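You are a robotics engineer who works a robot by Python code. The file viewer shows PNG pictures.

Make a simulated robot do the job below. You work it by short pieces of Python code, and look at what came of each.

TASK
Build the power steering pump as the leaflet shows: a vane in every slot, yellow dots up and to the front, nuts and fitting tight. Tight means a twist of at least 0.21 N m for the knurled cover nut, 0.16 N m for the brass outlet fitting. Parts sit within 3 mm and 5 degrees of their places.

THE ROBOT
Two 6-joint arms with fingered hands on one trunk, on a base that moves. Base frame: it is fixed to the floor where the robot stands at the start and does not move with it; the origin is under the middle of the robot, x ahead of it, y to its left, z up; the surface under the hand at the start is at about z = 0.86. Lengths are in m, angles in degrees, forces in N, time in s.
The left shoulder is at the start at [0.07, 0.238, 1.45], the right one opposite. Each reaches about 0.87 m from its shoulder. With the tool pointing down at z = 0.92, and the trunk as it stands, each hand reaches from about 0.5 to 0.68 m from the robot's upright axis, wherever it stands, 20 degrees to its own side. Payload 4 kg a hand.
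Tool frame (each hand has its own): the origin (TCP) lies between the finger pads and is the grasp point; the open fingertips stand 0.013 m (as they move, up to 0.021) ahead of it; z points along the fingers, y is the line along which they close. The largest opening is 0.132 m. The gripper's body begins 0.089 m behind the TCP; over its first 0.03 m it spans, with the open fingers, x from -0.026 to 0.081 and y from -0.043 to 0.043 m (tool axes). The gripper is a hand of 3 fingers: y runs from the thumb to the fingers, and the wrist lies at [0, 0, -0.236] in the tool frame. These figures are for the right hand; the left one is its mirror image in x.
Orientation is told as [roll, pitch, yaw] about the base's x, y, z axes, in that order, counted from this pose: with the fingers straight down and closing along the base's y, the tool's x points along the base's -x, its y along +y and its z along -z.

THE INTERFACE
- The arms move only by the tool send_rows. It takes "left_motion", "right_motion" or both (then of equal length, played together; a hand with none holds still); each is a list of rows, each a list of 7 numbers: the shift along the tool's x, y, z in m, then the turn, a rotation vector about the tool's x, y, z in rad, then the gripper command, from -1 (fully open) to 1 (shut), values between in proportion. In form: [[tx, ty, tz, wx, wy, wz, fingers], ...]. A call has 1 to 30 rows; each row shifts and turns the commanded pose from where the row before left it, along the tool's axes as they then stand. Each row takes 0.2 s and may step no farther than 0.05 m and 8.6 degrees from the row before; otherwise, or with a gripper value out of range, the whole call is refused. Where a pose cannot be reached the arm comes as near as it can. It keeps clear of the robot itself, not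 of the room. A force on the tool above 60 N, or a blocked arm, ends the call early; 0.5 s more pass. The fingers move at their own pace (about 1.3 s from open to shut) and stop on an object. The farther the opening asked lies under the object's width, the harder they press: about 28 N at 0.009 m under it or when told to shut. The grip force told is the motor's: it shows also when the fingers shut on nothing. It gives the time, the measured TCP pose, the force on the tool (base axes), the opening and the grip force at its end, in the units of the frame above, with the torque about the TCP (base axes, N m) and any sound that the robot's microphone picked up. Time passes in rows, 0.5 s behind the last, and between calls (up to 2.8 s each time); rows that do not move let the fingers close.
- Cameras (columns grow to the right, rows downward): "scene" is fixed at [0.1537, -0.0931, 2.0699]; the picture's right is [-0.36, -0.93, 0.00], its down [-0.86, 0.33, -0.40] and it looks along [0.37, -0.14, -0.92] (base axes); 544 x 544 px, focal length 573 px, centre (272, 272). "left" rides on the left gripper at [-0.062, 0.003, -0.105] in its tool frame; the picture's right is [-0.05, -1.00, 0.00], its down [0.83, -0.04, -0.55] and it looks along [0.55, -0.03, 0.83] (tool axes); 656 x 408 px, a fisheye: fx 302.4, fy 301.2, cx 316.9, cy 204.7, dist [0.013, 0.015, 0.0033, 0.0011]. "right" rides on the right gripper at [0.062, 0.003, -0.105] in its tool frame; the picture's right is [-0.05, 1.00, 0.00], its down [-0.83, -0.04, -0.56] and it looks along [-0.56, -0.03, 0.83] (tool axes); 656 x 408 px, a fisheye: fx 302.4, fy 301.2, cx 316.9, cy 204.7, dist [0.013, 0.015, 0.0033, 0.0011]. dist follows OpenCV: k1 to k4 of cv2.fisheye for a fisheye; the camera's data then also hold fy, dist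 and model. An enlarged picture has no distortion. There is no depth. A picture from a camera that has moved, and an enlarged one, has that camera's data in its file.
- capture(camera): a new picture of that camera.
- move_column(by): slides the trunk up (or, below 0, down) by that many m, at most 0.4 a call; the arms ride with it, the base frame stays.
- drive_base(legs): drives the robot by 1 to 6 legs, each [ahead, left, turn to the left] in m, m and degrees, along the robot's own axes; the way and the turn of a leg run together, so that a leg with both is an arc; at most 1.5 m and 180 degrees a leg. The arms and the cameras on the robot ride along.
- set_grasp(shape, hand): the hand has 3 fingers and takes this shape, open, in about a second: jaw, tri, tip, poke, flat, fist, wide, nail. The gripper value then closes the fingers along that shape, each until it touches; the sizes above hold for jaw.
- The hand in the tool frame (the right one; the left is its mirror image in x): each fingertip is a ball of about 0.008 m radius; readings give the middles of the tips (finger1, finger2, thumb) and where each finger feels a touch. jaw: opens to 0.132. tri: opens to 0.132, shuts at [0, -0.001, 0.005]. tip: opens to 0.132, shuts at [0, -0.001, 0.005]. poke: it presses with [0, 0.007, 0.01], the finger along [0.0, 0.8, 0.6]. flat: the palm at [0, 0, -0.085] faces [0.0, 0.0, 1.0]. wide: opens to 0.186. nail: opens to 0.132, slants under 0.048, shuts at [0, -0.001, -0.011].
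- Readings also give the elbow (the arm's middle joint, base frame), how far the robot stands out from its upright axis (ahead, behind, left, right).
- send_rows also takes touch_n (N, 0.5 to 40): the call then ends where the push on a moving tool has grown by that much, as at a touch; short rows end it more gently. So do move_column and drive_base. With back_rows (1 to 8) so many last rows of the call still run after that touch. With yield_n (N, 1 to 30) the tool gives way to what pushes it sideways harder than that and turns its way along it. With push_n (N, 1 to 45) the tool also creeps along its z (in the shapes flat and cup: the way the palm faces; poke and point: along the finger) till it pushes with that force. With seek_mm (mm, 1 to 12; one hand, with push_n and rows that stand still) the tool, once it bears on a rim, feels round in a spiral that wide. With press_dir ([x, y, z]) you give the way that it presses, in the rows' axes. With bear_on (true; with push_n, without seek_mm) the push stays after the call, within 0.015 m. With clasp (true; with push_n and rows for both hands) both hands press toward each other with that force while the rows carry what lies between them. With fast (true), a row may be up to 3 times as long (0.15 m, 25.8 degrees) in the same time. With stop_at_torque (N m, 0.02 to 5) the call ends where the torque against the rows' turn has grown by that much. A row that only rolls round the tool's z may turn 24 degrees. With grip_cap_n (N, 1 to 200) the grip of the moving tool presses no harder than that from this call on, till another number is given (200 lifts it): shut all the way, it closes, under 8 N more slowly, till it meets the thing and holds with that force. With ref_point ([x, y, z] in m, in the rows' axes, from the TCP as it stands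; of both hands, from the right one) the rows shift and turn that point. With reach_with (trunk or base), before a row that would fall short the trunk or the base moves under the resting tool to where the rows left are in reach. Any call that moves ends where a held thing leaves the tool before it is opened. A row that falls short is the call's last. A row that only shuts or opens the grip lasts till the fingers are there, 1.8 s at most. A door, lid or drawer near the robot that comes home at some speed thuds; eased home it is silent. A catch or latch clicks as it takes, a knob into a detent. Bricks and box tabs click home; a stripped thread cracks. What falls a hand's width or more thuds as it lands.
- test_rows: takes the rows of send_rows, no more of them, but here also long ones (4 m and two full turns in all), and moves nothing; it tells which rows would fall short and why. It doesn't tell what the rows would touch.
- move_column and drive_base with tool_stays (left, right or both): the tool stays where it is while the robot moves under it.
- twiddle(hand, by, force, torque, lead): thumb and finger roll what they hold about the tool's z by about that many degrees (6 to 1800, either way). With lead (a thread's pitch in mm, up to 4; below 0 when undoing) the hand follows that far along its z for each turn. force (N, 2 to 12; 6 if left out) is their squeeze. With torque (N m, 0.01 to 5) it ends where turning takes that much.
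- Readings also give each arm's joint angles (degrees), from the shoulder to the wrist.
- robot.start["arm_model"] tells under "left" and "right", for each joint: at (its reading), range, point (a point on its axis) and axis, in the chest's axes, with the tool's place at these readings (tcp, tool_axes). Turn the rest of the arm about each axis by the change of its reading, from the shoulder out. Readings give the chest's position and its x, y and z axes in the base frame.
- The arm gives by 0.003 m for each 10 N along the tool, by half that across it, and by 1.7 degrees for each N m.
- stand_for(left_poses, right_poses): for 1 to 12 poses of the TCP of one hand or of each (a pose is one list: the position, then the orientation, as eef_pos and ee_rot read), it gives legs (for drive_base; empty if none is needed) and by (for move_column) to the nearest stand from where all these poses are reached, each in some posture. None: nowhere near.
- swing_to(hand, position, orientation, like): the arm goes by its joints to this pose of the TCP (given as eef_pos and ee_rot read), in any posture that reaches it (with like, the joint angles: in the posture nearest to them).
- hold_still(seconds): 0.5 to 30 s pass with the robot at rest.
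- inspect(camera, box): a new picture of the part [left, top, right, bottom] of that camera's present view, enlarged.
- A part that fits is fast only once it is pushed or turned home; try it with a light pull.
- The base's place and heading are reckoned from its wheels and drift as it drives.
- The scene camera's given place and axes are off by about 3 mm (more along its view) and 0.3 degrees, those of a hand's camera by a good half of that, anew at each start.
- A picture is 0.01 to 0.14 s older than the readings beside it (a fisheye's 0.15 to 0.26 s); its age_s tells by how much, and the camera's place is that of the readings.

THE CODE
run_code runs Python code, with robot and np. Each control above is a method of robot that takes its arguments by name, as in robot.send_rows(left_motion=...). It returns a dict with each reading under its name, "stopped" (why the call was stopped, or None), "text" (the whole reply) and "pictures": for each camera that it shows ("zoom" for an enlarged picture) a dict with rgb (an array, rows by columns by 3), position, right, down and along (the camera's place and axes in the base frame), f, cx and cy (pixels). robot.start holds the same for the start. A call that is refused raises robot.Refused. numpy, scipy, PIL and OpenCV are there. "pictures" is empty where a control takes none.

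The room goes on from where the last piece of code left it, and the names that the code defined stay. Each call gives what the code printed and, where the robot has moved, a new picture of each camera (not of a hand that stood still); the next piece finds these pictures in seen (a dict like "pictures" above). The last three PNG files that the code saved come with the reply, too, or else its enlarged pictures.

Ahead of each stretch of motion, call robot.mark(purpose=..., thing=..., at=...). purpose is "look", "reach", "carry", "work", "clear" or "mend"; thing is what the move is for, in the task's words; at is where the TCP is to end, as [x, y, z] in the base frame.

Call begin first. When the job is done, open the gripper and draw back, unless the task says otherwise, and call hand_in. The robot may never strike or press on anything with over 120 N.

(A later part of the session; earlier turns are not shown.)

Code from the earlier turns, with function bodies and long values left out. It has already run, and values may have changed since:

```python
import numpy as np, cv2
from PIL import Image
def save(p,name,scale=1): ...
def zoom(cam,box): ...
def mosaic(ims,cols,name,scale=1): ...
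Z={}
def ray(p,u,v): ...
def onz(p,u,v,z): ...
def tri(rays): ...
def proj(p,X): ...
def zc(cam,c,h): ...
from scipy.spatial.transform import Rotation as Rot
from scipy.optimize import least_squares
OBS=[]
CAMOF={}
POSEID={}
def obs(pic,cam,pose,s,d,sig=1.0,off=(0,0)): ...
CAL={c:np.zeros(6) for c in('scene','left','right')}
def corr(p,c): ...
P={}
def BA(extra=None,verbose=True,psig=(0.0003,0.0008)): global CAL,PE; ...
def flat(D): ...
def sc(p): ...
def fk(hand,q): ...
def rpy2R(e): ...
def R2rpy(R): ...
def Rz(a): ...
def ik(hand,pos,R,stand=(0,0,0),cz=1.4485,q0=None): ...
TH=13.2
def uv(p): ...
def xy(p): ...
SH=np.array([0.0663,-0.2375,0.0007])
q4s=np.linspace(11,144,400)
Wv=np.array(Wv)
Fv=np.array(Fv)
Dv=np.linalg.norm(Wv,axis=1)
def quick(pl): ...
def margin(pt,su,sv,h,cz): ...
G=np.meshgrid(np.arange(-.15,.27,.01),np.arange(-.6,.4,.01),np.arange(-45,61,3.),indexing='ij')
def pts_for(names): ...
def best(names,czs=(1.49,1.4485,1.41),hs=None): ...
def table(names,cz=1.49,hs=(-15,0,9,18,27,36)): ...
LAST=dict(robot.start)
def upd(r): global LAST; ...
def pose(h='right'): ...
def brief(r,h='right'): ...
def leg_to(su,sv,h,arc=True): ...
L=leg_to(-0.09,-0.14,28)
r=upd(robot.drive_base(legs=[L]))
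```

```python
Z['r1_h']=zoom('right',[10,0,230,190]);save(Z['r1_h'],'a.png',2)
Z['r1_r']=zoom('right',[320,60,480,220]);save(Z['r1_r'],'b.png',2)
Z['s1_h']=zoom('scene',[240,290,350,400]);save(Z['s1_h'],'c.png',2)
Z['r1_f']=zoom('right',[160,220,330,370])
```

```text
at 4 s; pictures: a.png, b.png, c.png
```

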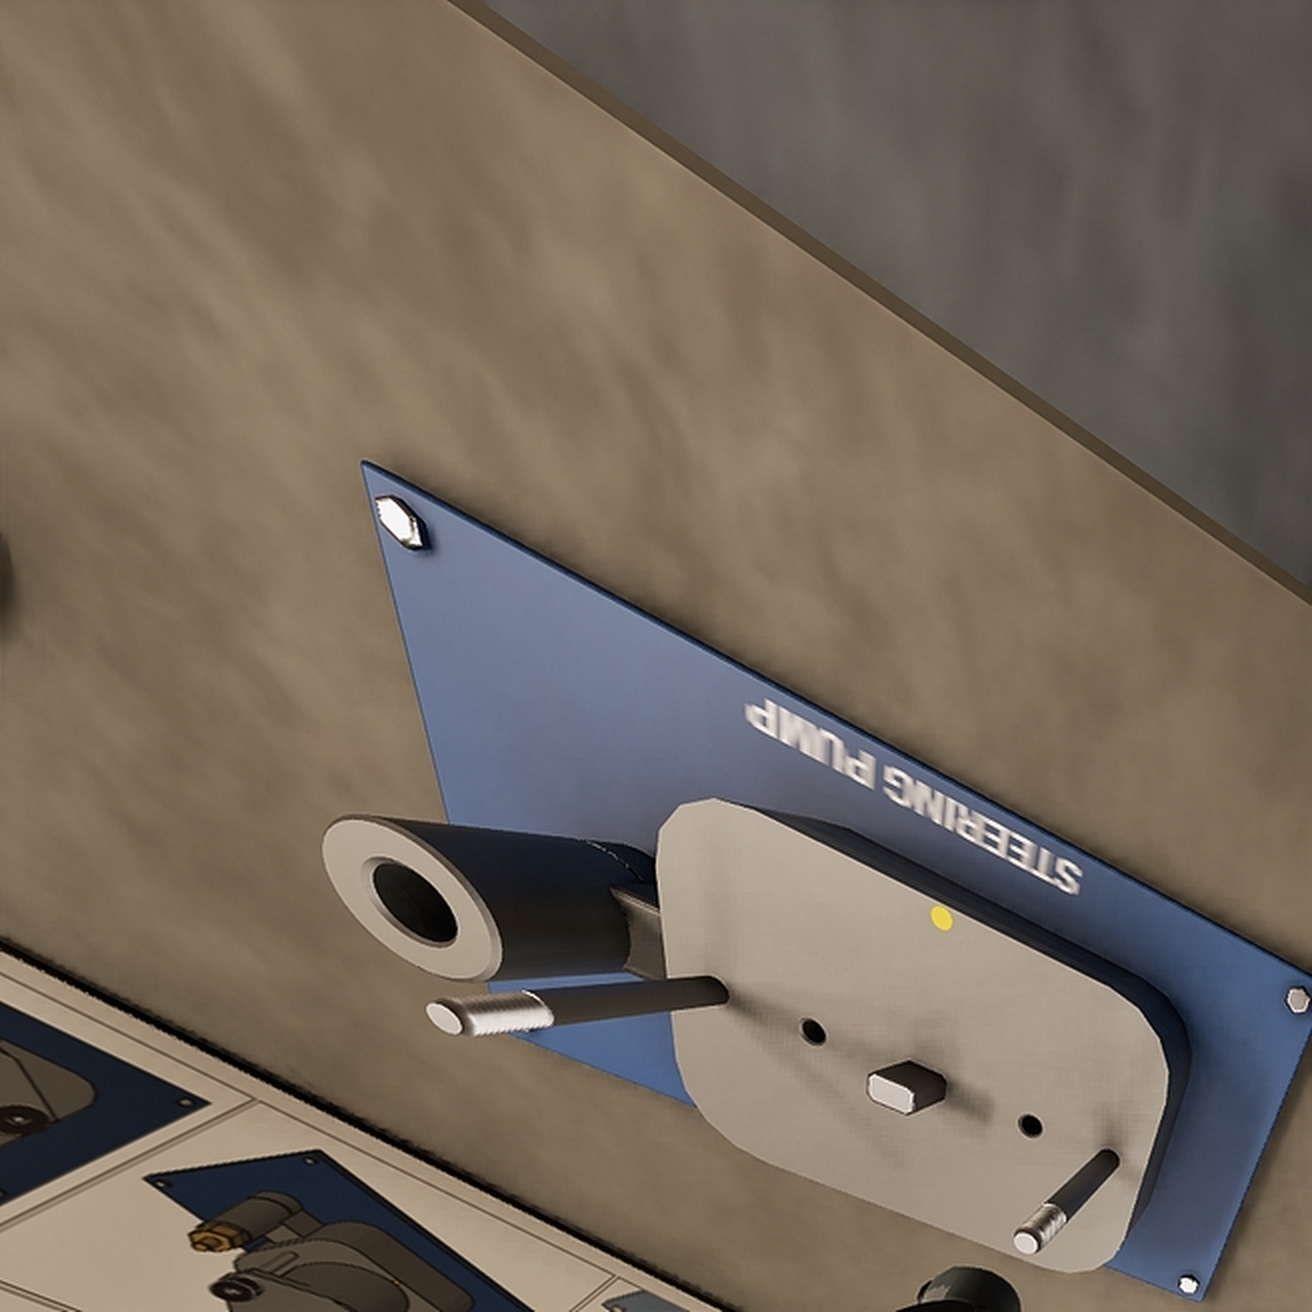

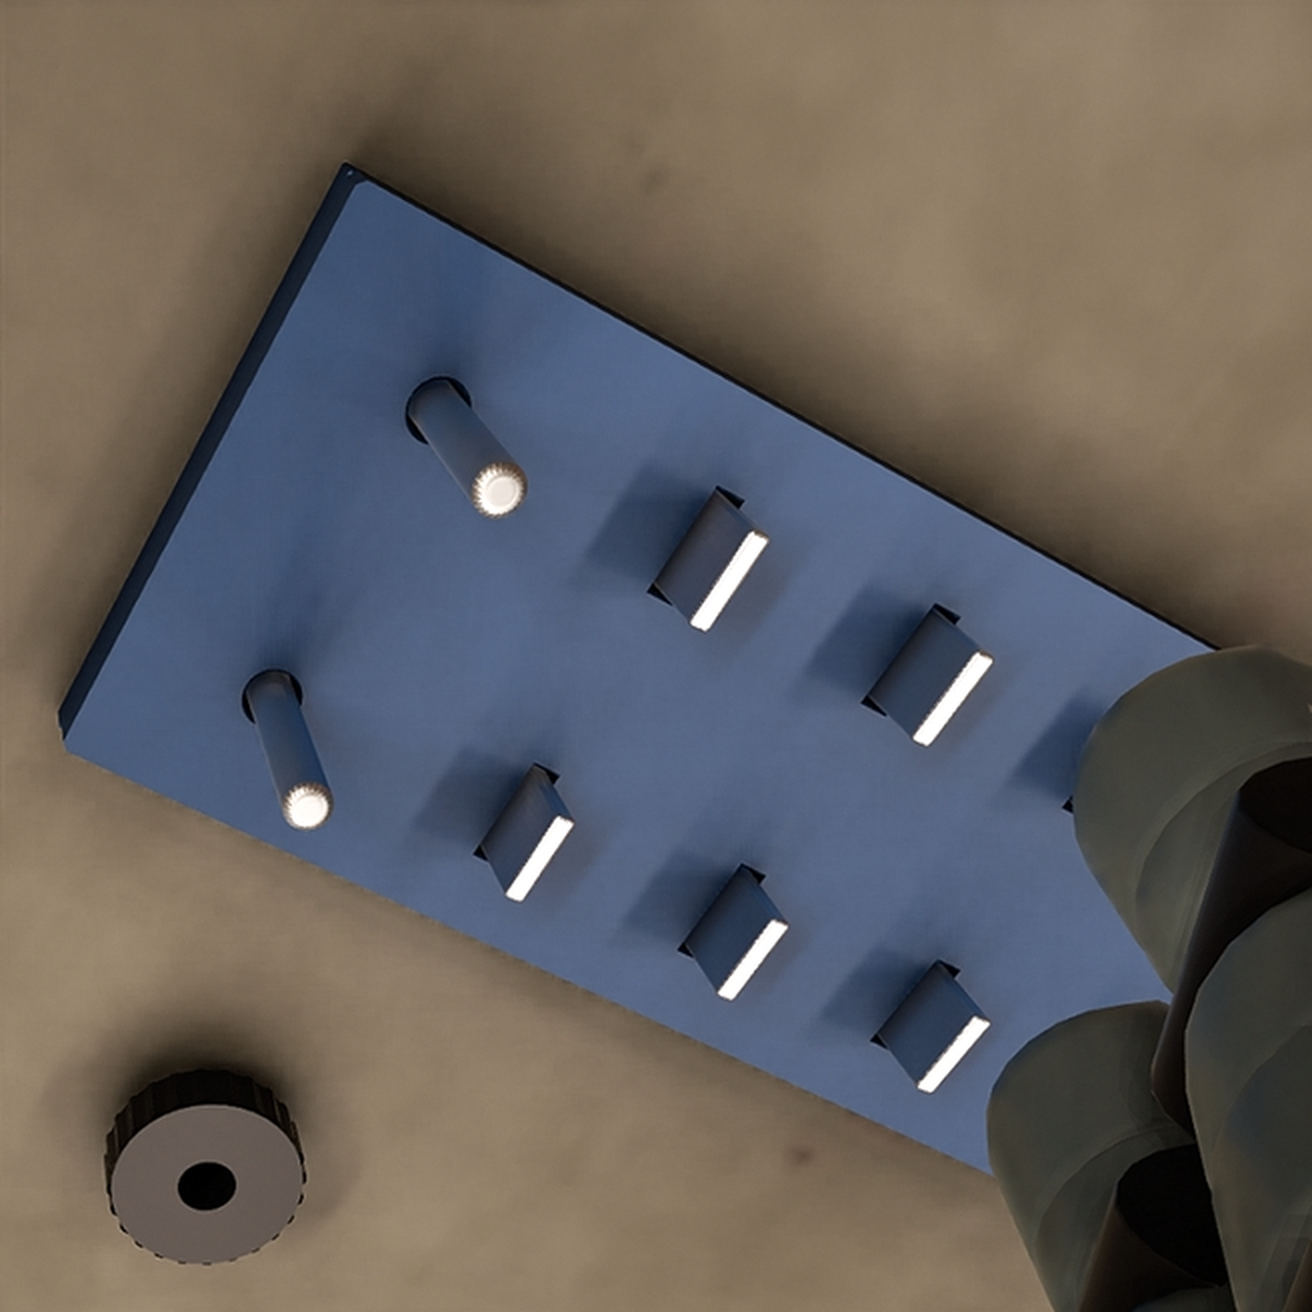

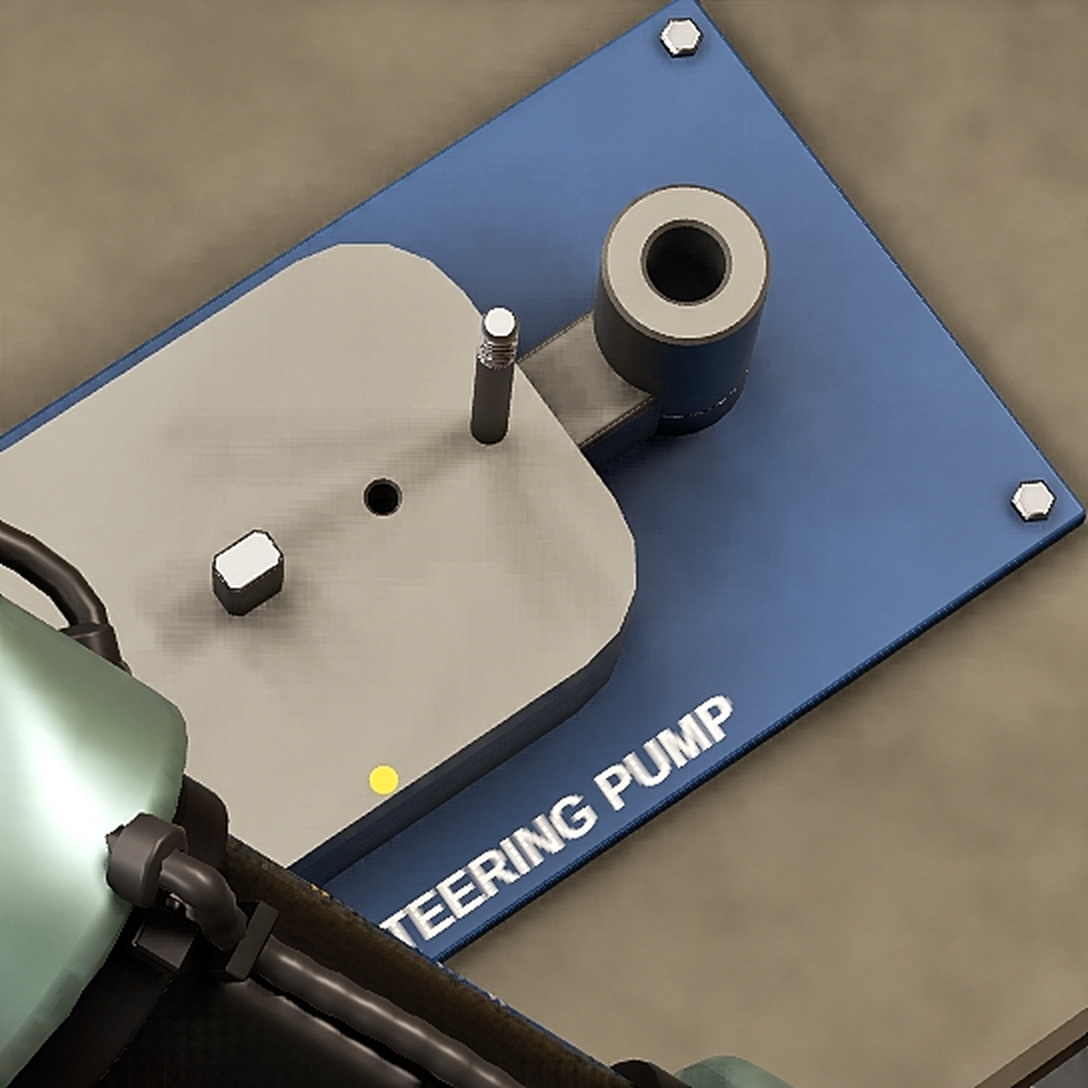

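```python
obs('r1_h','right','r1',2,dict(bNR=(396,519),valve=(408,898),studR=(445,1018),holeR=(813,1031),shaft=(891,1094),holeL=(1030,1126),studL=(1026,1243),hdot=(941,918),bNL=(1297,999),bFL=(1187,1284)))
obs('r1_r','right','r1',2,dict(pinB=(500,492),pinA=(308,807),W1=(729,581),W2=(952,699),V1=(539,858),V2=(752,959),V3=(953,1054),nut1=(207,1186),rNR=(362,181),rFR=(67,750)))
obs('s1_h','scene','s',2,dict(shaft=(247,558),holeR=(383,497),studR=(499,323),valve=(686,262),hdot=(384,780),bFR=(681,36),bNR=(1033,498)))
obs('r_base','right','r0',2,dict(hdot=(674,468)))
STAND={'r0':0,'l0':0,'r1':1}
PIV=np.array([0.45,-0.2,0.9])
ST={0:np.zeros(6)}
def stand_apply(p,t):
    R=Rot.from_rotvec(t[3:]).as_matrix();q=dict(p)
    q['position']=R@(p['position']-PIV)+PIV+t[:3]
    for k in('right','down','along'): q[k]=R@p[k]
    return q
PE={}
def full(pc):
    p=Z[pc];c=CAL[CAMOF[pc]]+PE.get(POSEID[pc],0)
    p=corr(p,c)
    if POSEID[pc]!='s': p=stand_apply(p,ST.get(STAND[POSEID[pc]],np.zeros(6)))
    return p
def BA(extra=None,verbose=True,psig=(0.0004,0.001)):
    names=sorted({o[1] for o in OBS})
    names=[n for n in names if len({POSEID[o[0]] for o in OBS if o[1]==n})>=2]
    ob=[o for o in OBS if o[1] in names]
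    poses=sorted({POSEID[o[0]] for o in ob}-{'s'});stands=sorted({STAND[p] for p in poses}-{0})
    X0=[P[n] if n in P else tri([ray(full(o[0]),o[2],o[3]) for o in ob if o[1]==n])[0] for n in names]
    cams=['scene','left','right']
    x0=np.concatenate([CAL[c] for c in cams]+[PE.get(p,np.zeros(6)) for p in poses]+[ST.get(s,np.zeros(6)) for s in stands]+X0)
    pics=sorted({o[0] for o in ob})
    grp={pc:([names.index(o[1]) for o in ob if o[0]==pc],np.array([o[2:4] for o in ob if o[0]==pc]),np.array([o[4] for o in ob if o[0]==pc])) for pc in pics}
    n1=18+6*len(poses);n0=n1+6*len(stands)
    def res(x,split=False):
        X=x[n0:].reshape(-1,3);out=[]
        for pc in pics:
            c=x[6*cams.index(CAMOF[pc]):][:6].copy();ps=POSEID[pc]
            if ps!='s': c=c+x[18+6*poses.index(ps):][:6]
            p=corr(Z[pc],c)
            if ps!='s' and STAND[ps]: p=stand_apply(p,x[n1+6*stands.index(STAND[ps]):][:6])
            i,uv_,s=grp[pc]
            out.append(((proj(p,X[i])-uv_)/s[:,None]).ravel())
        if split: return out
        out.append(x[:6]/np.array([.003,.003,.006,.004,.004,.004]))
        out.append(x[6:18]/np.tile([.0015,.0015,.002,.0025,.0025,.0025],2))
        out.append(x[18:n1]/np.tile([psig[0]]*3+[psig[1]]*3,len(poses)))
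        out.append(x[n1:n0]/np.tile([.02,.02,.0003,.0005,.0005,.03],len(stands)))
        if extra: out.append(np.array(extra(dict(zip(names,X)))))
        return np.concatenate(out)
    s=least_squares(res,x0,x_scale=0.001,loss='soft_l1',f_scale=2,max_nfev=25)
    for k,c in enumerate(cams): CAL[c]=s.x[6*k:6*k+6]
    PE.update({p:s.x[18+6*k:24+6*k] for k,p in enumerate(poses)})
    ST.update({p:s.x[n1+6*k:n1+6+6*k] for k,p in enumerate(stands)})
    P.update(dict(zip(names,s.x[n0:].reshape(-1,3))))
    cov=np.linalg.inv(s.jac.T@s.jac); sd=np.sqrt(np.diag(cov))
    if verbose:
        for k,c in enumerate(cams): print(c,(CAL[c]*1000).round(2),'sd',(sd[6*k:6*k+6]*1000).round(2))
        for p in poses: print(p,(PE[p]*1000).round(2))
        for p in stands: print('stand',p,(ST[p]*1000).round(2))
        for pc,r_ in zip(pics,res(s.x,True)):
            e=np.linalg.norm(r_.reshape(-1,2),axis=1); print(pc,'%.2f'%np.sqrt((e**2).mean()),[(names[i],round(v,1)) for i,v in zip(grp[pc][0],e) if v>2.2],end='; ')
        print()
    return s,dict(zip(names,sd[n0:].reshape(-1,3)))
def geo(D):
    o=flat(D)
    if 'hdot' in D: o.append((D['hdot'][2]-D['holeL'][2]-0.0002)/0.0002)
    o+=list(((D['holeL']+D['holeR'])/2-D['shaft'])[:2]/0.0001)+list(((D['studL']+D['studR'])/2-D['shaft'])[:2]/0.0001)
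    return o
s,SD=BA(geo)
for k in ['shaft','holeL','holeR','studL','studR','valve','hdot','bNL','bFL','bNR','bFR','pinA','pinB','V1','W1','V5','W5','rNR','nut1']: print(k,P[k],((uv(P[k])-uv(P['shaft']))*1000).round(2))
```

```text
scene [ 1.34  0.04  1.32 -1.74  5.18 -1.32] sd [2.24 2.16 3.69 1.82 1.93 1.69]
left [-0.55 -0.13  0.74  0.77  0.51  2.16] sd [1.28 1.31 1.45 1.92 1.56 1.8 ]
right [-0.22  0.5  -0.48 -3.27  1.72  0.24] sd [1.25 1.31 1.38 1.66 1.56 1.62]
l0 [-0.04 -0.01  0.03  0.12  0.08  0.32]
r0 [-0.02  0.01  0.01 -0.1  -0.17 -0.23]
r1 [ 0.    0.02 -0.03 -0.35  0.44  0.27]
stand 1 [ 2.43  2.94  0.02  0.16  0.02 11.08]
base 0.30 []; cover 0.21 []; l_base 0.49 []; l_cover 0.30 []; l_rack 0.49 []; nf 0.53 []; plate 0.47 []; r1_h 0.62 []; r1_r 0.63 []; r_base 0.70 []; r_parts 0.45 []; r_rack 0.63 []; rack 0.65 []; rotor 0.36 []; s1_h 0.50 []; 
shaft [ 0.4613 -0.2044  0.9267] [0. 0. 0.]
holeL [ 0.4535 -0.1708  0.9067] [  0.08  34.45 -20.05]
holeR [ 0.4691 -0.238   0.9067] [ -0.09 -34.46 -20.06]
studL [ 0.4471 -0.1442  0.9775] [-0.04 61.88 50.76]
studR [ 0.4754 -0.2646  0.9775] [  0.02 -61.86  50.77]
valve [ 0.4866 -0.3135  0.9325] [  -0.29 -112.02    5.8 ]
hdot [ 0.4123 -0.216   0.9069] [-50.31  -0.08 -19.84]
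bNL [ 0.3676 -0.1207  0.8686] [-72.06 102.84 -58.17]
bFL [ 0.4959 -0.0906  0.8685] [ 59.64 102.86 -58.17]
bNR [ 0.4278 -0.376   0.8686] [ -71.83 -159.4   -58.16]
bFR [ 0.5559 -0.3456  0.8686] [  59.88 -159.06  -58.15]
pinA [ 0.39   -0.0322  0.9066] [-30.1  183.9  -20.14]
pinB [ 0.3511 -0.0412  0.9065] [-70.02 183.99 -20.21]
V1 [0.3812 0.0046 0.8856] [-30.26 221.78 -41.07]
W1 [ 0.3424 -0.0046  0.8856] [-70.15 221.71 -41.1 ]
V5 [0.3503 0.1367 0.8857] [-30.17 357.4  -41.04]
W5 [0.3117 0.1275 0.8857] [-69.88 357.27 -41.06]
rNR [ 0.3387 -0.0666  0.8712] [-87.85 162.15 -55.55]
nut1 [0.4509 0.0117 0.8737] [ 39.21 212.71 -52.97]
at 4 s; pictures: none, as the robot has not moved
```

```python
r=upd(robot.set_grasp(shape='tip',hand='right'));brief(r);print(r['right_fingertips'])
save(zoom('left',[520,250,656,408]),'a.png',1.5)
```

```text
t 5.0 stop: None | pos [0.3895, -0.0896, 1.0277] rot [-0.1, 0.1, 41.1] F [-0.4, -0.1, 0.0] T [0.01, -0.01, -0.01] w 0.1317 gf 0.1 q [-4.4, 0.2, 0.0, 117.6, 0.2, -113.2, -89.9]
[[0.0114, 0.0741, 0.0046], [-0.0118, 0.075, 0.0043], [0.0003, -0.0753, 0.0036]]
at 5 s; pictures: scene, a.png
```

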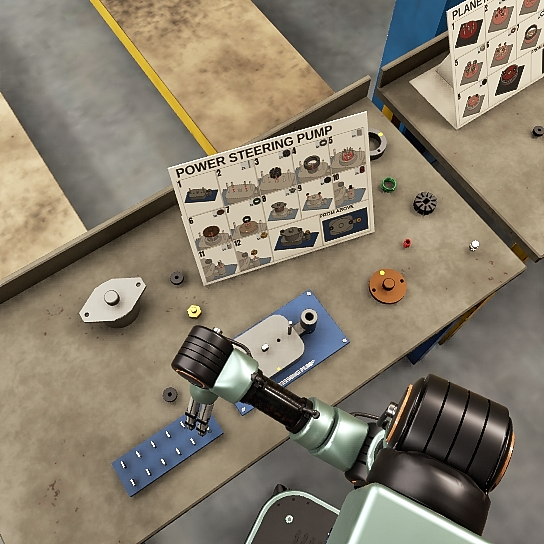

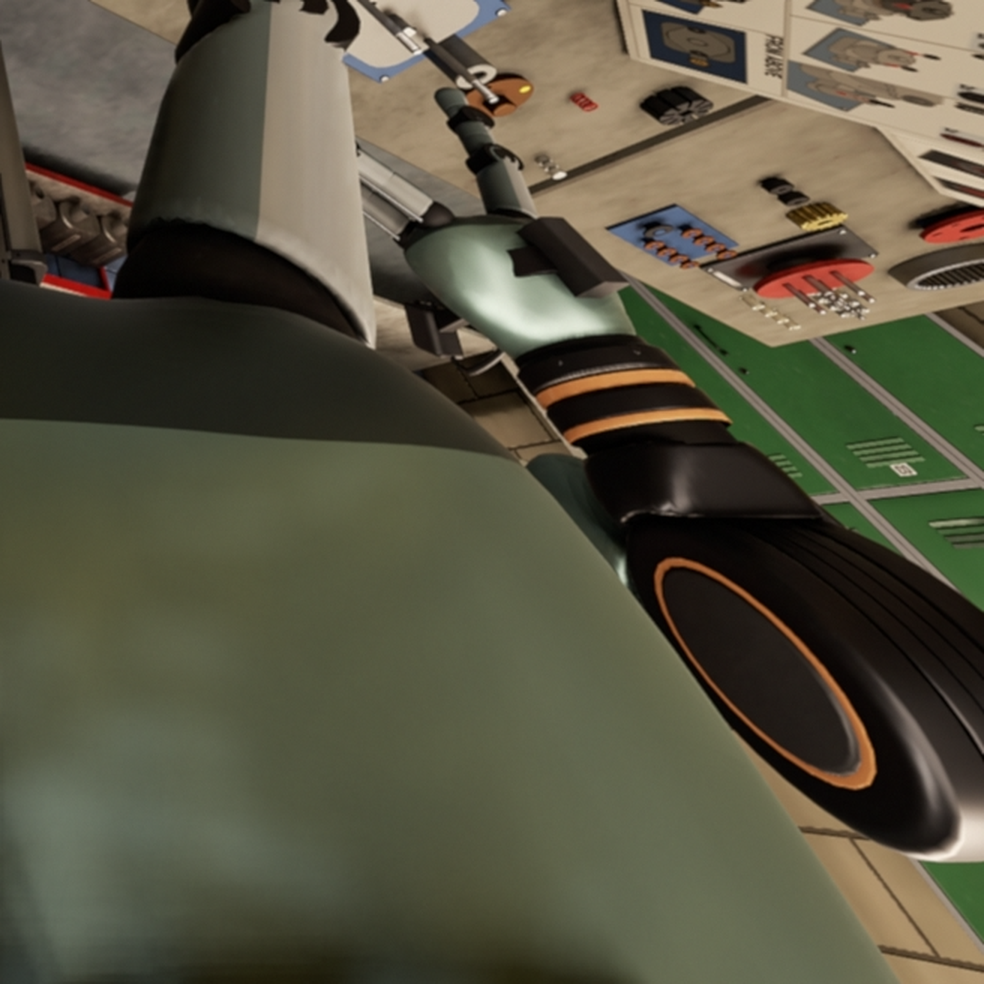

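```python
CURST=1
def to_world(p,R=None):
    t=ST[CURST];Rs=Rot.from_rotvec(t[3:]).as_matrix()
    pw=Rs@(np.asarray(p)-PIV)+PIV+t[:3]
    return pw if R is None else (pw,Rs@R)
def to_odo(p):
    t=ST[CURST];Rs=Rot.from_rotvec(t[3:]).as_matrix()
    return Rs.T@(np.asarray(p)-PIV-t[:3])+PIV
def meas():
    p,R=to_world(*pose());return p,R2rpy(R)
C={}
def sync():
    p,e=meas();C['p']=p;y=e[2]
    if 'yaw' in C: y=C['yaw']+((y-C['yaw']+180)%360-180)
    C['yaw']=y
sync();C['w']=0.132
def gcmd(w): return float(np.clip(1-2*w/0.132,-1,1))
def plan(wps,vmax=0.04,amax=8.3,blend=0.02,nmin=1,ease=True):
    # wps: (pos,yaw or None,opening or None); rounded polyline, turning spread over it
    pts=[np.r_[C['p'],C['yaw'],C['w']]]
    for p,y,w in wps: pts.append(np.r_[p,pts[-1][3] if y is None else y,pts[-1][4] if w is None else w])
    dense=[pts[0]]
    for i in range(1,len(pts)):
        if i<len(pts)-1:
            a,b,c=pts[i-1],pts[i],pts[i+1]
            fa=min(.5,blend/max(np.linalg.norm((b-a)[:3]),1e-9));fc=min(.5,blend/max(np.linalg.norm((c-b)[:3]),1e-9))
            A=b+(a-b)*fa;Cc=b+(c-b)*fc
            for t in np.linspace(0,1,12): dense.append((1-t)**2*A+2*t*(1-t)*b+t*t*Cc)
        else: dense.append(pts[i])
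    D=np.array(dense);d=np.diff(D,axis=0)
    cost=np.maximum.reduce([np.linalg.norm(d[:,:3],axis=1)/vmax,np.abs(d[:,3])/amax,np.abs(d[:,4])/0.022,np.full(len(d),1e-6)])
    s=np.r_[0,np.cumsum(cost)];L=s[-1]
    n=max(nmin,int(np.ceil(L+(0.9 if ease and L>1.5 else 0))))
    wts=np.ones(n)
    if ease and n>2: wts[0]=.6;wts[-1]=.5
    ss=np.cumsum(wts)/wts.sum()*L
    return np.stack([np.interp(ss,s,D[:,k]) for k in range(5)],1)
def rows_of(S):
    p=C['p'];y=C['yaw'];rows=[]
    for s in S:
        R=rpy2R([0,0,y]);rows.append([*map(float,R.T@(s[:3]-p)),0.,0.,float(-np.radians(s[3]-y)),gcmd(s[4])]);p=s[:3];y=s[3]
    return rows
def status():
    p,e=meas();print('   world',p,'rot',e.round(2),'meas-cmd mm',((p-C['p'])*1000).round(2),'dyaw %.2f'%((e[2]-C['yaw']+180)%360-180))
def run(S,still=0,**kw):
    S=np.array(list(S)+[S[-1]]*still)
    for k in range(0,len(S),30):
        part=S[k:k+30];r=upd(robot.send_rows(right_motion=rows_of(part),**kw))
        C['p']=part[-1][:3].copy();C['yaw']=part[-1][3];C['w']=part[-1][4]
        brief(r)
        if r['stopped']: sync();break
    status();return r
def go(wps,still=0,kw={},**pk): return run(plan(wps,**pk),still,**kw)
def test(wps,**pk):
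    print(robot.test_rows(right_motion=rows_of(plan(wps,**pk))[:30])['text'])
def mark(purpose,thing,at): robot.mark(purpose=purpose,thing=thing,at=[round(float(v),4) for v in to_odo(at)])
def up(p,dz): return np.array(p,float)+[0,0,dz]
def atz(p,z): return np.array([p[0],p[1],z],float)
tgt=up(P['pinB'],0.028)
mark('reach','pin',up(P['pinB'],-0.003))
wp=[(up(tgt,0.02),-3,0.022),(tgt,-7,0.02)]
test(wp)
r=go(wp);print(r['right_fingertips'])
save(zoom('right',[220,100,420,300]),'a.png',2)
```

```text
right hand would fall short: row 5, 6 (row 5: the arm would meet the robot's body; short by 0.011 m and 5.0 degrees; no clear posture reaches the last pose from here; it does with the base 0.071 m ahead and 0.071 to the left; it does with the tool turned by [-9.0, 12.0, 0.0] degrees about the base axes; with reach_with the robot looks for a place from which the rows are in reach)
right fingertips at the last pose, as now bent (base frame): [[0.347, 0.033, 0.929], [0.371, 0.03, 0.929], [0.339, -0.116, 0.93]]
t 7.2 stop: None | pos [0.3592, -0.055, 0.9737] rot [0.1, -0.1, 8.8] F [0.3, -0.6, 0.2] T [0.0, 0.0, 0.0] w 0.0449 gf 0.2 q [-6.8, -10.0, 0.0, 109.8, -10.1, -102.6, -61.2]
    right hand out of reach, approached as far as the arm can: row 5 (row 5: the arm would meet the robot's body; short by 0.009 m and 5.0 degrees)
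    right joints allow a turn about the tool's z of: [230.0, -110.0]
   world [ 0.36   -0.0531  0.9737] rot [ 0.11 -0.1   9.43] meas-cmd mm [  8.92 -11.84  39.24] dyaw 16.43
[[0.0125, 0.0278, 0.0047], [-0.0117, 0.0284, 0.0046], [0.0, -0.0336, 0.0042]]
at 7 s; pictures: scene, right, a.png
```

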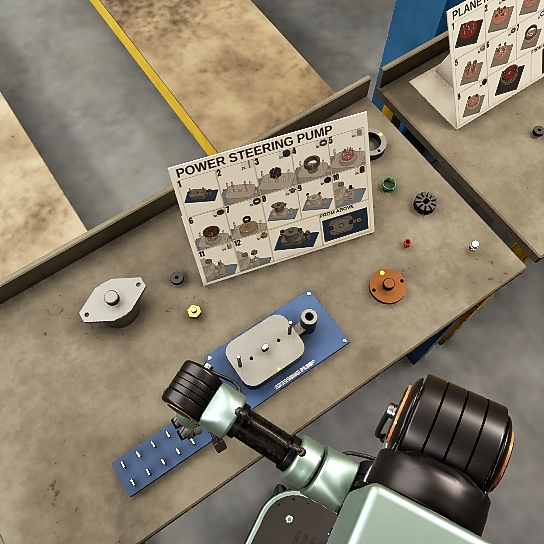

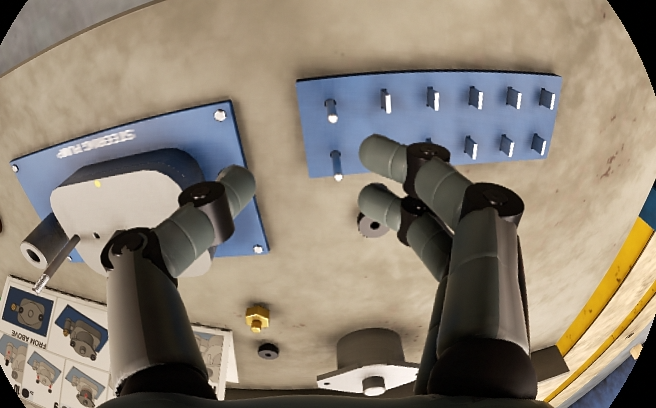

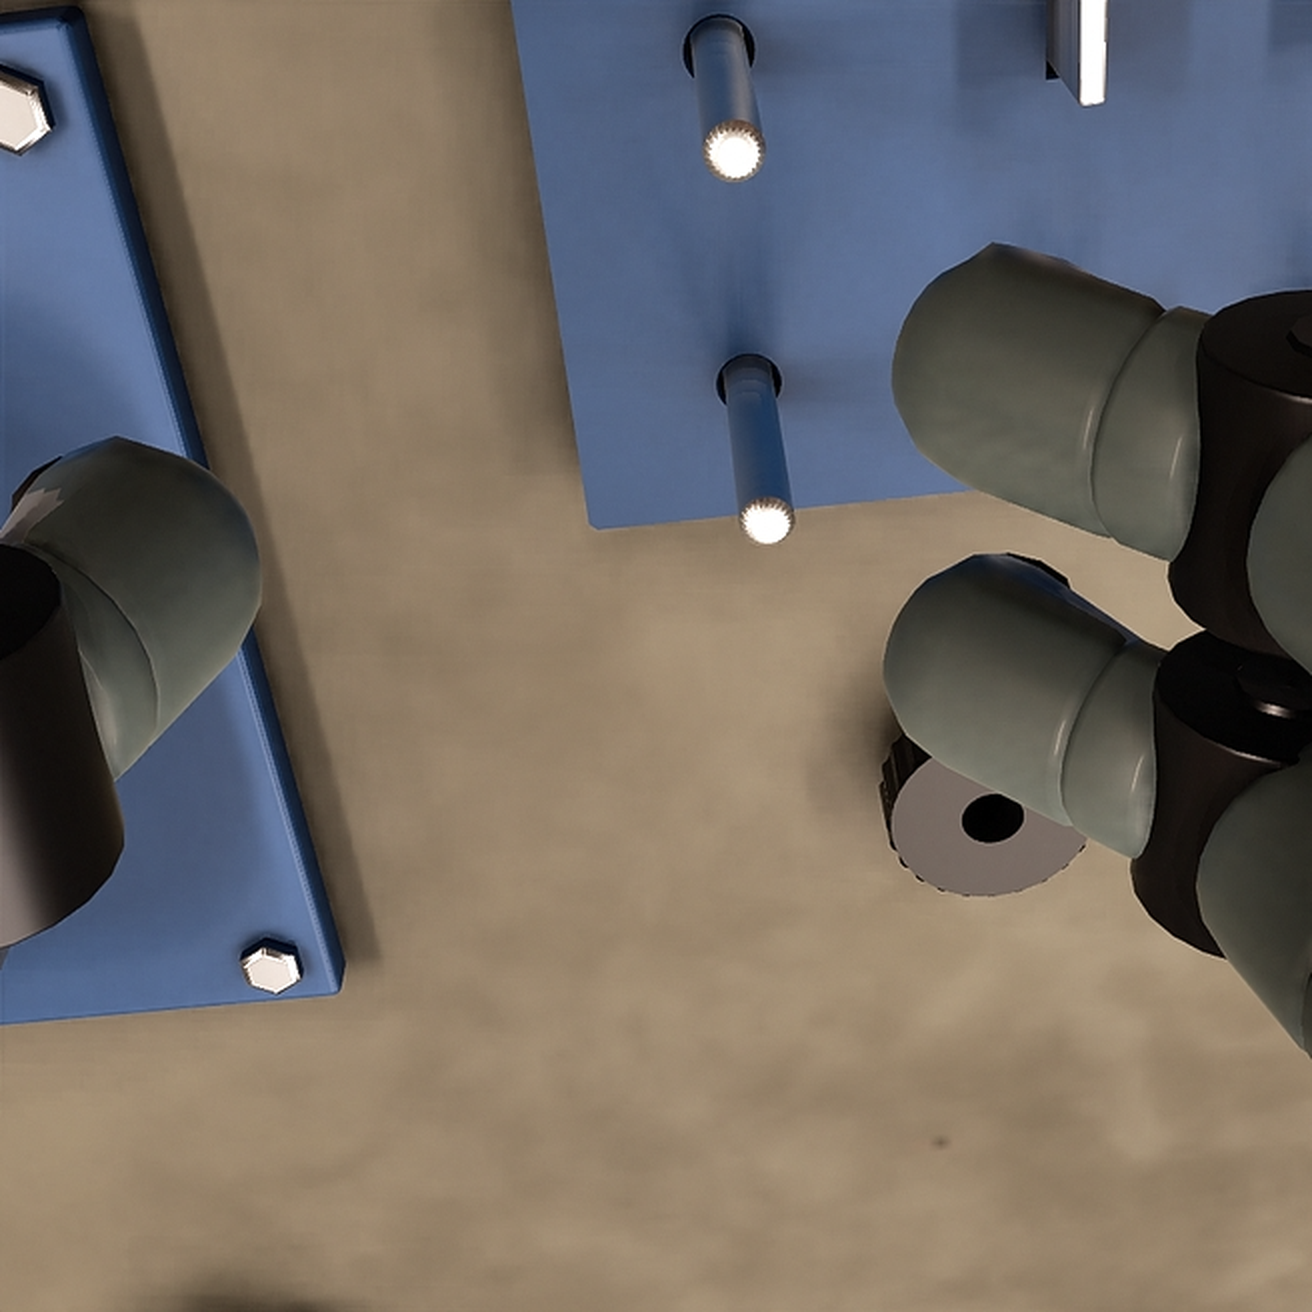

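```python
sync();C['w']=0.045
def local2odo(pl):
    x,y,hd=LAST['robot x, y, heading'];return Rz(hd)@np.array(pl)+[x,y,0]
def test_local(pl,yawrel=0,via=(0.42,-0.33,0.96)):
    hd=LAST['robot x, y, heading'][2]
    S=[np.r_[to_world(local2odo(via)),hd+yawrel/2,0.03],np.r_[to_world(local2odo(pl)),hd+yawrel,0.03]]
    return robot.test_rows(right_motion=rows_of(S))
t=test_local([0.45,-0.25,0.92]);print(t)
t=test_local([0.35,-0.10,0.92]);print(t)
def ok(t): return 'short' not in t['text'].split('\n')[0] or 'no row' in t['text']
```

```text
{'stopped': None, 'text': 'every row is in reach\nright fingertips at the last pose, as now bent (base frame): [[0.421, -0.036, 0.915], [0.439, -0.02, 0.915], [0.47, -0.074, 0.916]]', 'every row is in reach': '', 'right fingertips at the last pose, as now bent (base frame)': [[0.421, -0.036, 0.915], [0.439, -0.02, 0.915], [0.47, -0.074, 0.916]], 'pictures': {}}
{'stopped': None, 'text': "right hand would fall short: row 2 (row 2: the arm would meet the robot's body; short by 0.096 m and 0.0 degrees; no clear posture reaches the last pose from here; it does with the base 0.0 m ahead and 0.1 to the left; it does with the tool turned by [2.0, 30.0, 0.0] degrees about the base axes; with reach_with the robot looks for a place from which the rows are in reach)\nright fingertips at the last pose, as now bent (base frame): [[0.247, 0.011, 0.915], [0.265, 0.027, 0.915], [0.296, -0.027, 0.916]]", 'right hand would fall short': "row 2 (row 2: the arm would meet the robot's body; short by 0.096 m and 0.0 degrees; no clear posture reaches the last pose from here; it does with the base 0.0 m ahead and 0.1 to the left; it does with the tool turned by [2.0, 30.0, 0.0] degrees about the base axes; with reach_with the robot looks for a place from which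 the rows are in reach)", 'right fingertips at the last pose, as now bent (base frame)': [[0.247, 0.011, 0.915], [0.265, 0.027, 0.915], [0.296, -0.027, 0.916]], 'pictures': {}}
at 7 s; pictures: scene
```

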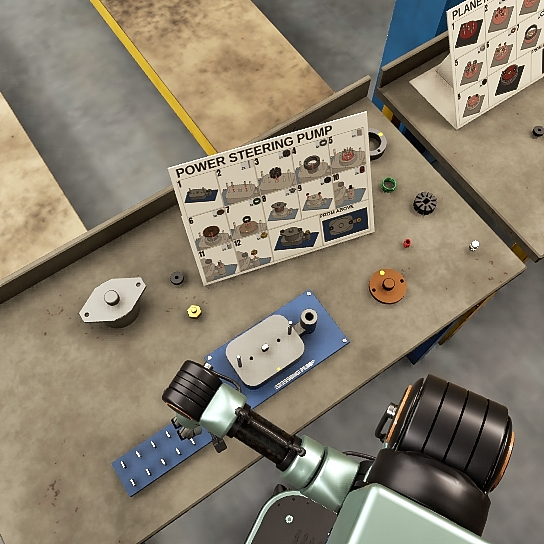

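```python
def ok(t): return t['text'].startswith('every row')
for z in (0.89,0.94,0.99):
    for x in (0.25,0.32,0.38,0.44,0.5,0.56):
        lo,hi=-0.30,0.0
        if not ok(test_local([x,lo,z])): print(z,x,'none');continue
        for _ in range(6):
            m=(lo+hi)/2
            if ok(test_local([x,m,z])): lo=m
            else: hi=m
        q=quick(np.array([x-.005,lo,z-1.4887]));print(z,x,round(lo,3),np.round(q[:5],2))
```

```text
0.89 0.25 -0.202 [-29.55  -8.96 111.69  82.07   0.41]
0.89 0.32 -0.192 [-17.13  -9.39 103.01  85.86   0.44]
0.89 0.38 -0.178 [ -6.42 -10.3   93.19  86.86   0.48]
0.89 0.44 -0.169 [ 4.66 -9.94 81.08 86.02  0.52]
0.89 0.5 -0.159 [16.76 -9.41 65.45 82.67  0.57]
0.89 0.56 -0.089 [ 36.35 -14.3   33.    70.77   0.63]
0.94 0.25 -0.211 [-30.91  -8.53 121.76  90.71   0.36]
0.94 0.32 -0.202 [-17.86  -9.2  112.82  94.83   0.4 ]
0.94 0.38 -0.192 [ -7.01  -9.41 103.12  96.09   0.44]
0.94 0.44 -0.178 [ 3.85 -9.98 91.25 95.23  0.49]
0.94 0.5 -0.169 [15.22 -9.41 76.84 92.38  0.54]
0.94 0.56 -0.117 [ 29.54 -13.18  54.47  84.93   0.59]
0.99 0.25 -0.216 [-30.86  -9.24 130.82  99.68   0.32]
0.99 0.32 -0.206 [-17.15  -9.94 121.36 103.92   0.36]
0.99 0.38 -0.197 [ -6.15 -10.07 111.4  105.07   0.41]
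0.99 0.44 -0.188 [  4.55  -9.72  99.68 104.23   0.46]
0.99 0.5 -0.178 [ 15.41  -9.17  85.79 101.4    0.51]
0.99 0.56 -0.136 [ 27.88 -12.42  66.62  95.11   0.56]
at 7 s; pictures: scene
```

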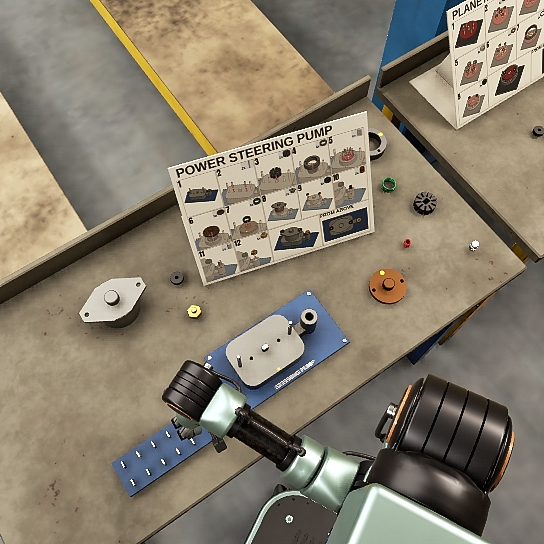

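```python
def margin(pt,su,sv,h,cz):
    du=pt[0]-su;dv=pt[1]-sv;c,s=np.cos(np.radians(h)),np.sin(np.radians(h))
    pl=np.stack([c*du+s*dv-.005,-s*du+c*dv,pt[2]-cz+0*du],-1)
    q1,q2,q4,q6,d,s2=quick(pl)
    return np.minimum.reduce([q1+66,q2+9+np.clip((q1-18)*.28,0,6),60-q2,140-q4,115-q6,(0.632-d)*500])
G=np.meshgrid(np.arange(-.25,.25,.01),np.arange(-.75,.45,.01),np.arange(-45,64,3.),indexing='ij')
table(['pinA','pinB','house'],hs=(18,27,36,45))
table(['W5','V5','V1','house'])
table(['rotor','house'],hs=(9,18,27,36,45,54))
table(['rotor','ring'],hs=(0,9,18,27,36,45,54))
table(['pboss','green','house'],hs=(9,18,27,36,45,54))
table(['pboss','house'],hs=(0,9,18,27,36,45,54))
table(['cboss','nut1','nut2','houseH'],hs=(-27,-15,0,9,18,27))
table(['red','spool','valve','fit'],hs=(-15,0,9,18,27))
table(['red','spool','valve'],hs=(0,9,18,27,36))
for st in [(-0.09,-0.14,34),(-0.115,-0.095,28)]:
    print(st,[round(float(margin(p,np.array(st[0]),np.array(st[1]),np.array(st[2]*1.),1.4885)),1) for p in pts_for(['pinA','pinB','house'])])
```

```text
['pinA', 'pinB', 'house'] margin 19.0 [-0.2, 0.06, 18.0]
['pinA', 'pinB', 'house'] margin 19.9 [-0.25, -0.04, 27.0]
['pinA', 'pinB', 'house'] margin 19.1 [-0.25, -0.15, 36.0]
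['pinA', 'pinB', 'house'] margin 17.8 [-0.25, -0.25, 45.0]
['W5', 'V5', 'V1', 'house'] margin 12.7 [0.14, 0.38, -15.0]
['W5', 'V5', 'V1', 'house'] margin 10.8 [-0.01, 0.31, 0.0]
['W5', 'V5', 'V1', 'house'] margin 10.6 [-0.1, 0.24, 9.0]
['W5', 'V5', 'V1', 'house'] margin 10.8 [-0.18, 0.15, 18.0]
['W5', 'V5', 'V1', 'house'] margin 10.7 [-0.24, 0.05, 27.0]
['W5', 'V5', 'V1', 'house'] margin 6.1 [-0.22, -0.09, 36.0]
['rotor', 'house'] margin -5.4 [0.22, -0.12, 9.0]
['rotor', 'house'] margin -3.6 [0.07, -0.2, 18.0]
['rotor', 'house'] margin -0.9 [-0.05, -0.31, 27.0]
['rotor', 'house'] margin 4.5 [-0.16, -0.5, 36.0]
['rotor', 'house'] margin 2.2 [-0.19, -0.56, 45.0]
['rotor', 'house'] margin -2.4 [-0.22, -0.6, 54.0]
['rotor', 'ring'] margin 24.1 [0.22, -0.46, 0.0]
['rotor', 'ring'] margin 26.0 [0.17, -0.52, 9.0]
['rotor', 'ring'] margin 25.9 [0.13, -0.58, 18.0]
['rotor', 'ring'] margin 25.4 [0.1, -0.63, 27.0]
['rotor', 'ring'] margin 25.5 [0.08, -0.74, 36.0]
['rotor', 'ring'] margin 20.5 [0.04, -0.75, 45.0]
['rotor', 'ring'] margin 5.1 [0.05, -0.75, 54.0]
['pboss', 'green', 'house'] margin -16.2 [0.11, -0.18, 9.0]
['pboss', 'green', 'house'] margin -12.3 [0.04, -0.25, 18.0]
['pboss', 'green', 'house'] margin -6.5 [-0.01, -0.32, 27.0]
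['pboss', 'green', 'house'] margin -0.9 [-0.05, -0.4, 36.0]
['pboss', 'green', 'house'] margin 3.4 [-0.12, -0.61, 45.0]
['pboss', 'green', 'house'] margin 4.3 [-0.13, -0.65, 54.0]
['pboss', 'house'] margin 11.7 [0.0, -0.03, 0.0]
['pboss', 'house'] margin 13.2 [-0.1, -0.11, 9.0]
['pboss', 'house'] margin 14.0 [-0.17, -0.19, 18.0]
['pboss', 'house'] margin 16.5 [-0.23, -0.31, 27.0]
['pboss', 'house'] margin 14.5 [-0.21, -0.43, 36.0]
['pboss', 'house'] margin 13.9 [-0.18, -0.53, 45.0]
['pboss', 'house'] margin 14.4 [-0.14, -0.61, 54.0]
['cboss', 'nut1', 'nut2', 'houseH'] margin -7.9 [0.24, 0.23, -27.0]
['cboss', 'nut1', 'nut2', 'houseH'] margin -1.9 [0.18, 0.18, -15.0]
['cboss', 'nut1', 'nut2', 'houseH'] margin -3.8 [0.09, 0.09, 0.0]
['cboss', 'nut1', 'nut2', 'houseH'] margin -4.2 [0.05, 0.02, 9.0]
['cboss', 'nut1', 'nut2', 'houseH'] margin -3.8 [0.02, -0.05, 18.0]
['cboss', 'nut1', 'nut2', 'houseH'] margin -2.3 [0.0, -0.12, 27.0]
['red', 'spool', 'valve', 'fit'] margin -15.3 [0.04, -0.15, -15.0]
['red', 'spool', 'valve', 'fit'] margin -5.8 [0.01, -0.17, 0.0]
['red', 'spool', 'valve', 'fit'] margin -1.6 [-0.01, -0.18, 9.0]
['red', 'spool', 'valve', 'fit'] margin -4.7 [-0.06, -0.2, 18.0]
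['red', 'spool', 'valve', 'fit'] margin -6.9 [-0.09, -0.22, 27.0]
['red', 'spool', 'valve'] margin 4.8 [0.02, -0.19, 0.0]
['red', 'spool', 'valve'] margin 6.1 [-0.09, -0.27, 9.0]
['red', 'spool', 'valve'] margin 5.3 [-0.16, -0.38, 18.0]
['red', 'spool', 'valve'] margin 7.8 [-0.21, -0.51, 27.0]
['red', 'spool', 'valve'] margin 5.4 [-0.18, -0.63, 36.0]
(-0.09, -0.14, 34) [9.8, 10.0, 5.6, 4.8, 22.5, 10.9]
(-0.115, -0.095, 28) [11.2, 11.6, 8.1, 7.9, 24.8, 16.0]
at 7 s; pictures: none, as the robot has not moved
```

```python
from scipy.ndimage import map_coordinates, gaussian_filter, gaussian_filter1d
def cam_now(cam='right'):
    return robot.capture(camera=cam)['pictures'][cam]
DP={'right':np.zeros(6),'left':np.zeros(6)}   # per-pose correction found by vision (camera axes)
def W(p,cam='right'):
    if cam=='scene': return corr(p,CAL['scene'])
    return stand_apply(corr(p,CAL[cam]+DP[cam]),ST[CURST])
def look(X,half,cam='right',raw=False,base=None):
    b=base or cam_now(cam);p=W(b,cam);X=np.array(X,float)
    d=X-p['position'];d/=np.linalg.norm(d);a=np.cross(d,p['down']);a/=np.linalg.norm(a);c=np.cross(d,a)
    q=proj(p,np.array([X+half*a,X-half*a,X+half*c,X-half*c]));H,Wd=b['rgb'].shape[:2]
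    box=[int(max(0,q[:,0].min())),int(max(0,q[:,1].min())),int(min(Wd,q[:,0].max()+1)),int(min(H,q[:,1].max()+1))]
    z=zoom(cam,box)
    return z if raw else W(z,cam)
def sample(p,X,order=1,img=None):
    q=proj(p,X.reshape(-1,3))-0.5;im=p['rgb'] if img is None else img
    if im.ndim==2: return map_coordinates(im.astype(float),[q[:,1],q[:,0]],order=order,cval=np.nan).reshape(X.shape[:-1])
    return np.stack([map_coordinates(im[...,k].astype(float),[q[:,1],q[:,0]],order=order,cval=np.nan) for k in range(3)],-1).reshape(X.shape[:-1]+(3,))
def rect(p,c,half,n=600,ang=TH,gamma=1):
    # top view: up = direction ang, left = ang+90
    t=(np.arange(n)+.5)/n*2*half-half;U,V=np.meshgrid(-t,-t,indexing='ij')
    X=np.array(c)+np.stack([U,V,0*U],-1)@Rz(ang).T
    im=np.nan_to_num(sample(p,X,3)).clip(0,255)
    return (255*(im/255)**gamma).astype(np.uint8)
def circ(c,r,n=72):
    a=np.linspace(0,2*np.pi,n+1);return np.array(c)+r*np.stack([np.cos(a),np.sin(a),0*a],1)
def show(p,name=None,curves=(),pts=(),scale=1.5,gamma=1,crop=None):
    im=(255*(np.asarray(p['rgb'])/255.)**gamma).astype(np.uint8)
    im=cv2.resize(im,None,fx=scale,fy=scale,interpolation=cv2.INTER_CUBIC)
    cols=[(255,0,0),(0,255,0),(0,255,255),(255,0,255),(255,255,0)]
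    for k,cv_ in enumerate(curves):
        q=(proj(p,np.array(cv_))*scale-0.5)*16;cv2.polylines(im,[q.astype(np.int32)],False,cols[k%5],1,cv2.LINE_AA,4)
    for X in pts:
        q=proj(p,np.array(X))*scale-0.5;cv2.drawMarker(im,(int(round(q[0])),int(round(q[1]))),(255,0,0),cv2.MARKER_CROSS,12,1)
    if name: Image.fromarray(im).save(name)
    return im
def fitcirc(p,c,r,tol=0.001,pol=0,arc=(0,360),fixr=False,chan=None,iters=3,n=90):
    c=np.array(c,float);g=p['rgb'].astype(float)@(np.array(chan) if chan is not None else np.ones(3)/3)
    for it in range(iters):
        a=np.radians(np.linspace(*arc,n,endpoint=False));t=np.linspace(-tol,tol,61)
        D=np.stack([np.cos(a),np.sin(a),0*a],1)
        I=sample(p,c+D[:,None]*(r+t)[None,:,None],img=g)
        gd=gaussian_filter1d(I,1.5,axis=1,order=1);gd=np.abs(gd) if pol==0 else gd*pol
        gd=np.nan_to_num(gd);k=gd.argmax(1);wt=gd.max(1);m=(k>0)&(k<60)&(wt>0.25*np.percentile(wt,80))
        E=(c+D*(r+t[k])[:,None])[m][:,:2]
        f=lambda x:np.linalg.norm(E-x[:2],axis=1)-(r if fixr else x[2])
        s=least_squares(f,np.r_[c[:2],r],loss='cauchy',f_scale=0.00008,x_scale=0.001)
        c[:2]=s.x[:2];r=r if fixr else s.x[2];tol=max(tol*0.6,0.0003)
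    return c,r,float(np.median(np.abs(s.fun))),float((np.abs(s.fun)<0.00015).sum()/n)
Z['r2_a']=zoom('right',[220,100,420,300]);Z['r2_b']=zoom('right',[280,55,570,185]);Z['r2_c']=zoom('right',[0,130,150,300]);Z['r2_d']=zoom('right',[235,295,400,405])
save(Z['r2_b'],'a.png',2);save(Z['r2_c'],'b.png',2);save(Z['r2_d'],'c.png',2)
```

```text
at 7 s; pictures: a.png, b.png, c.png
```

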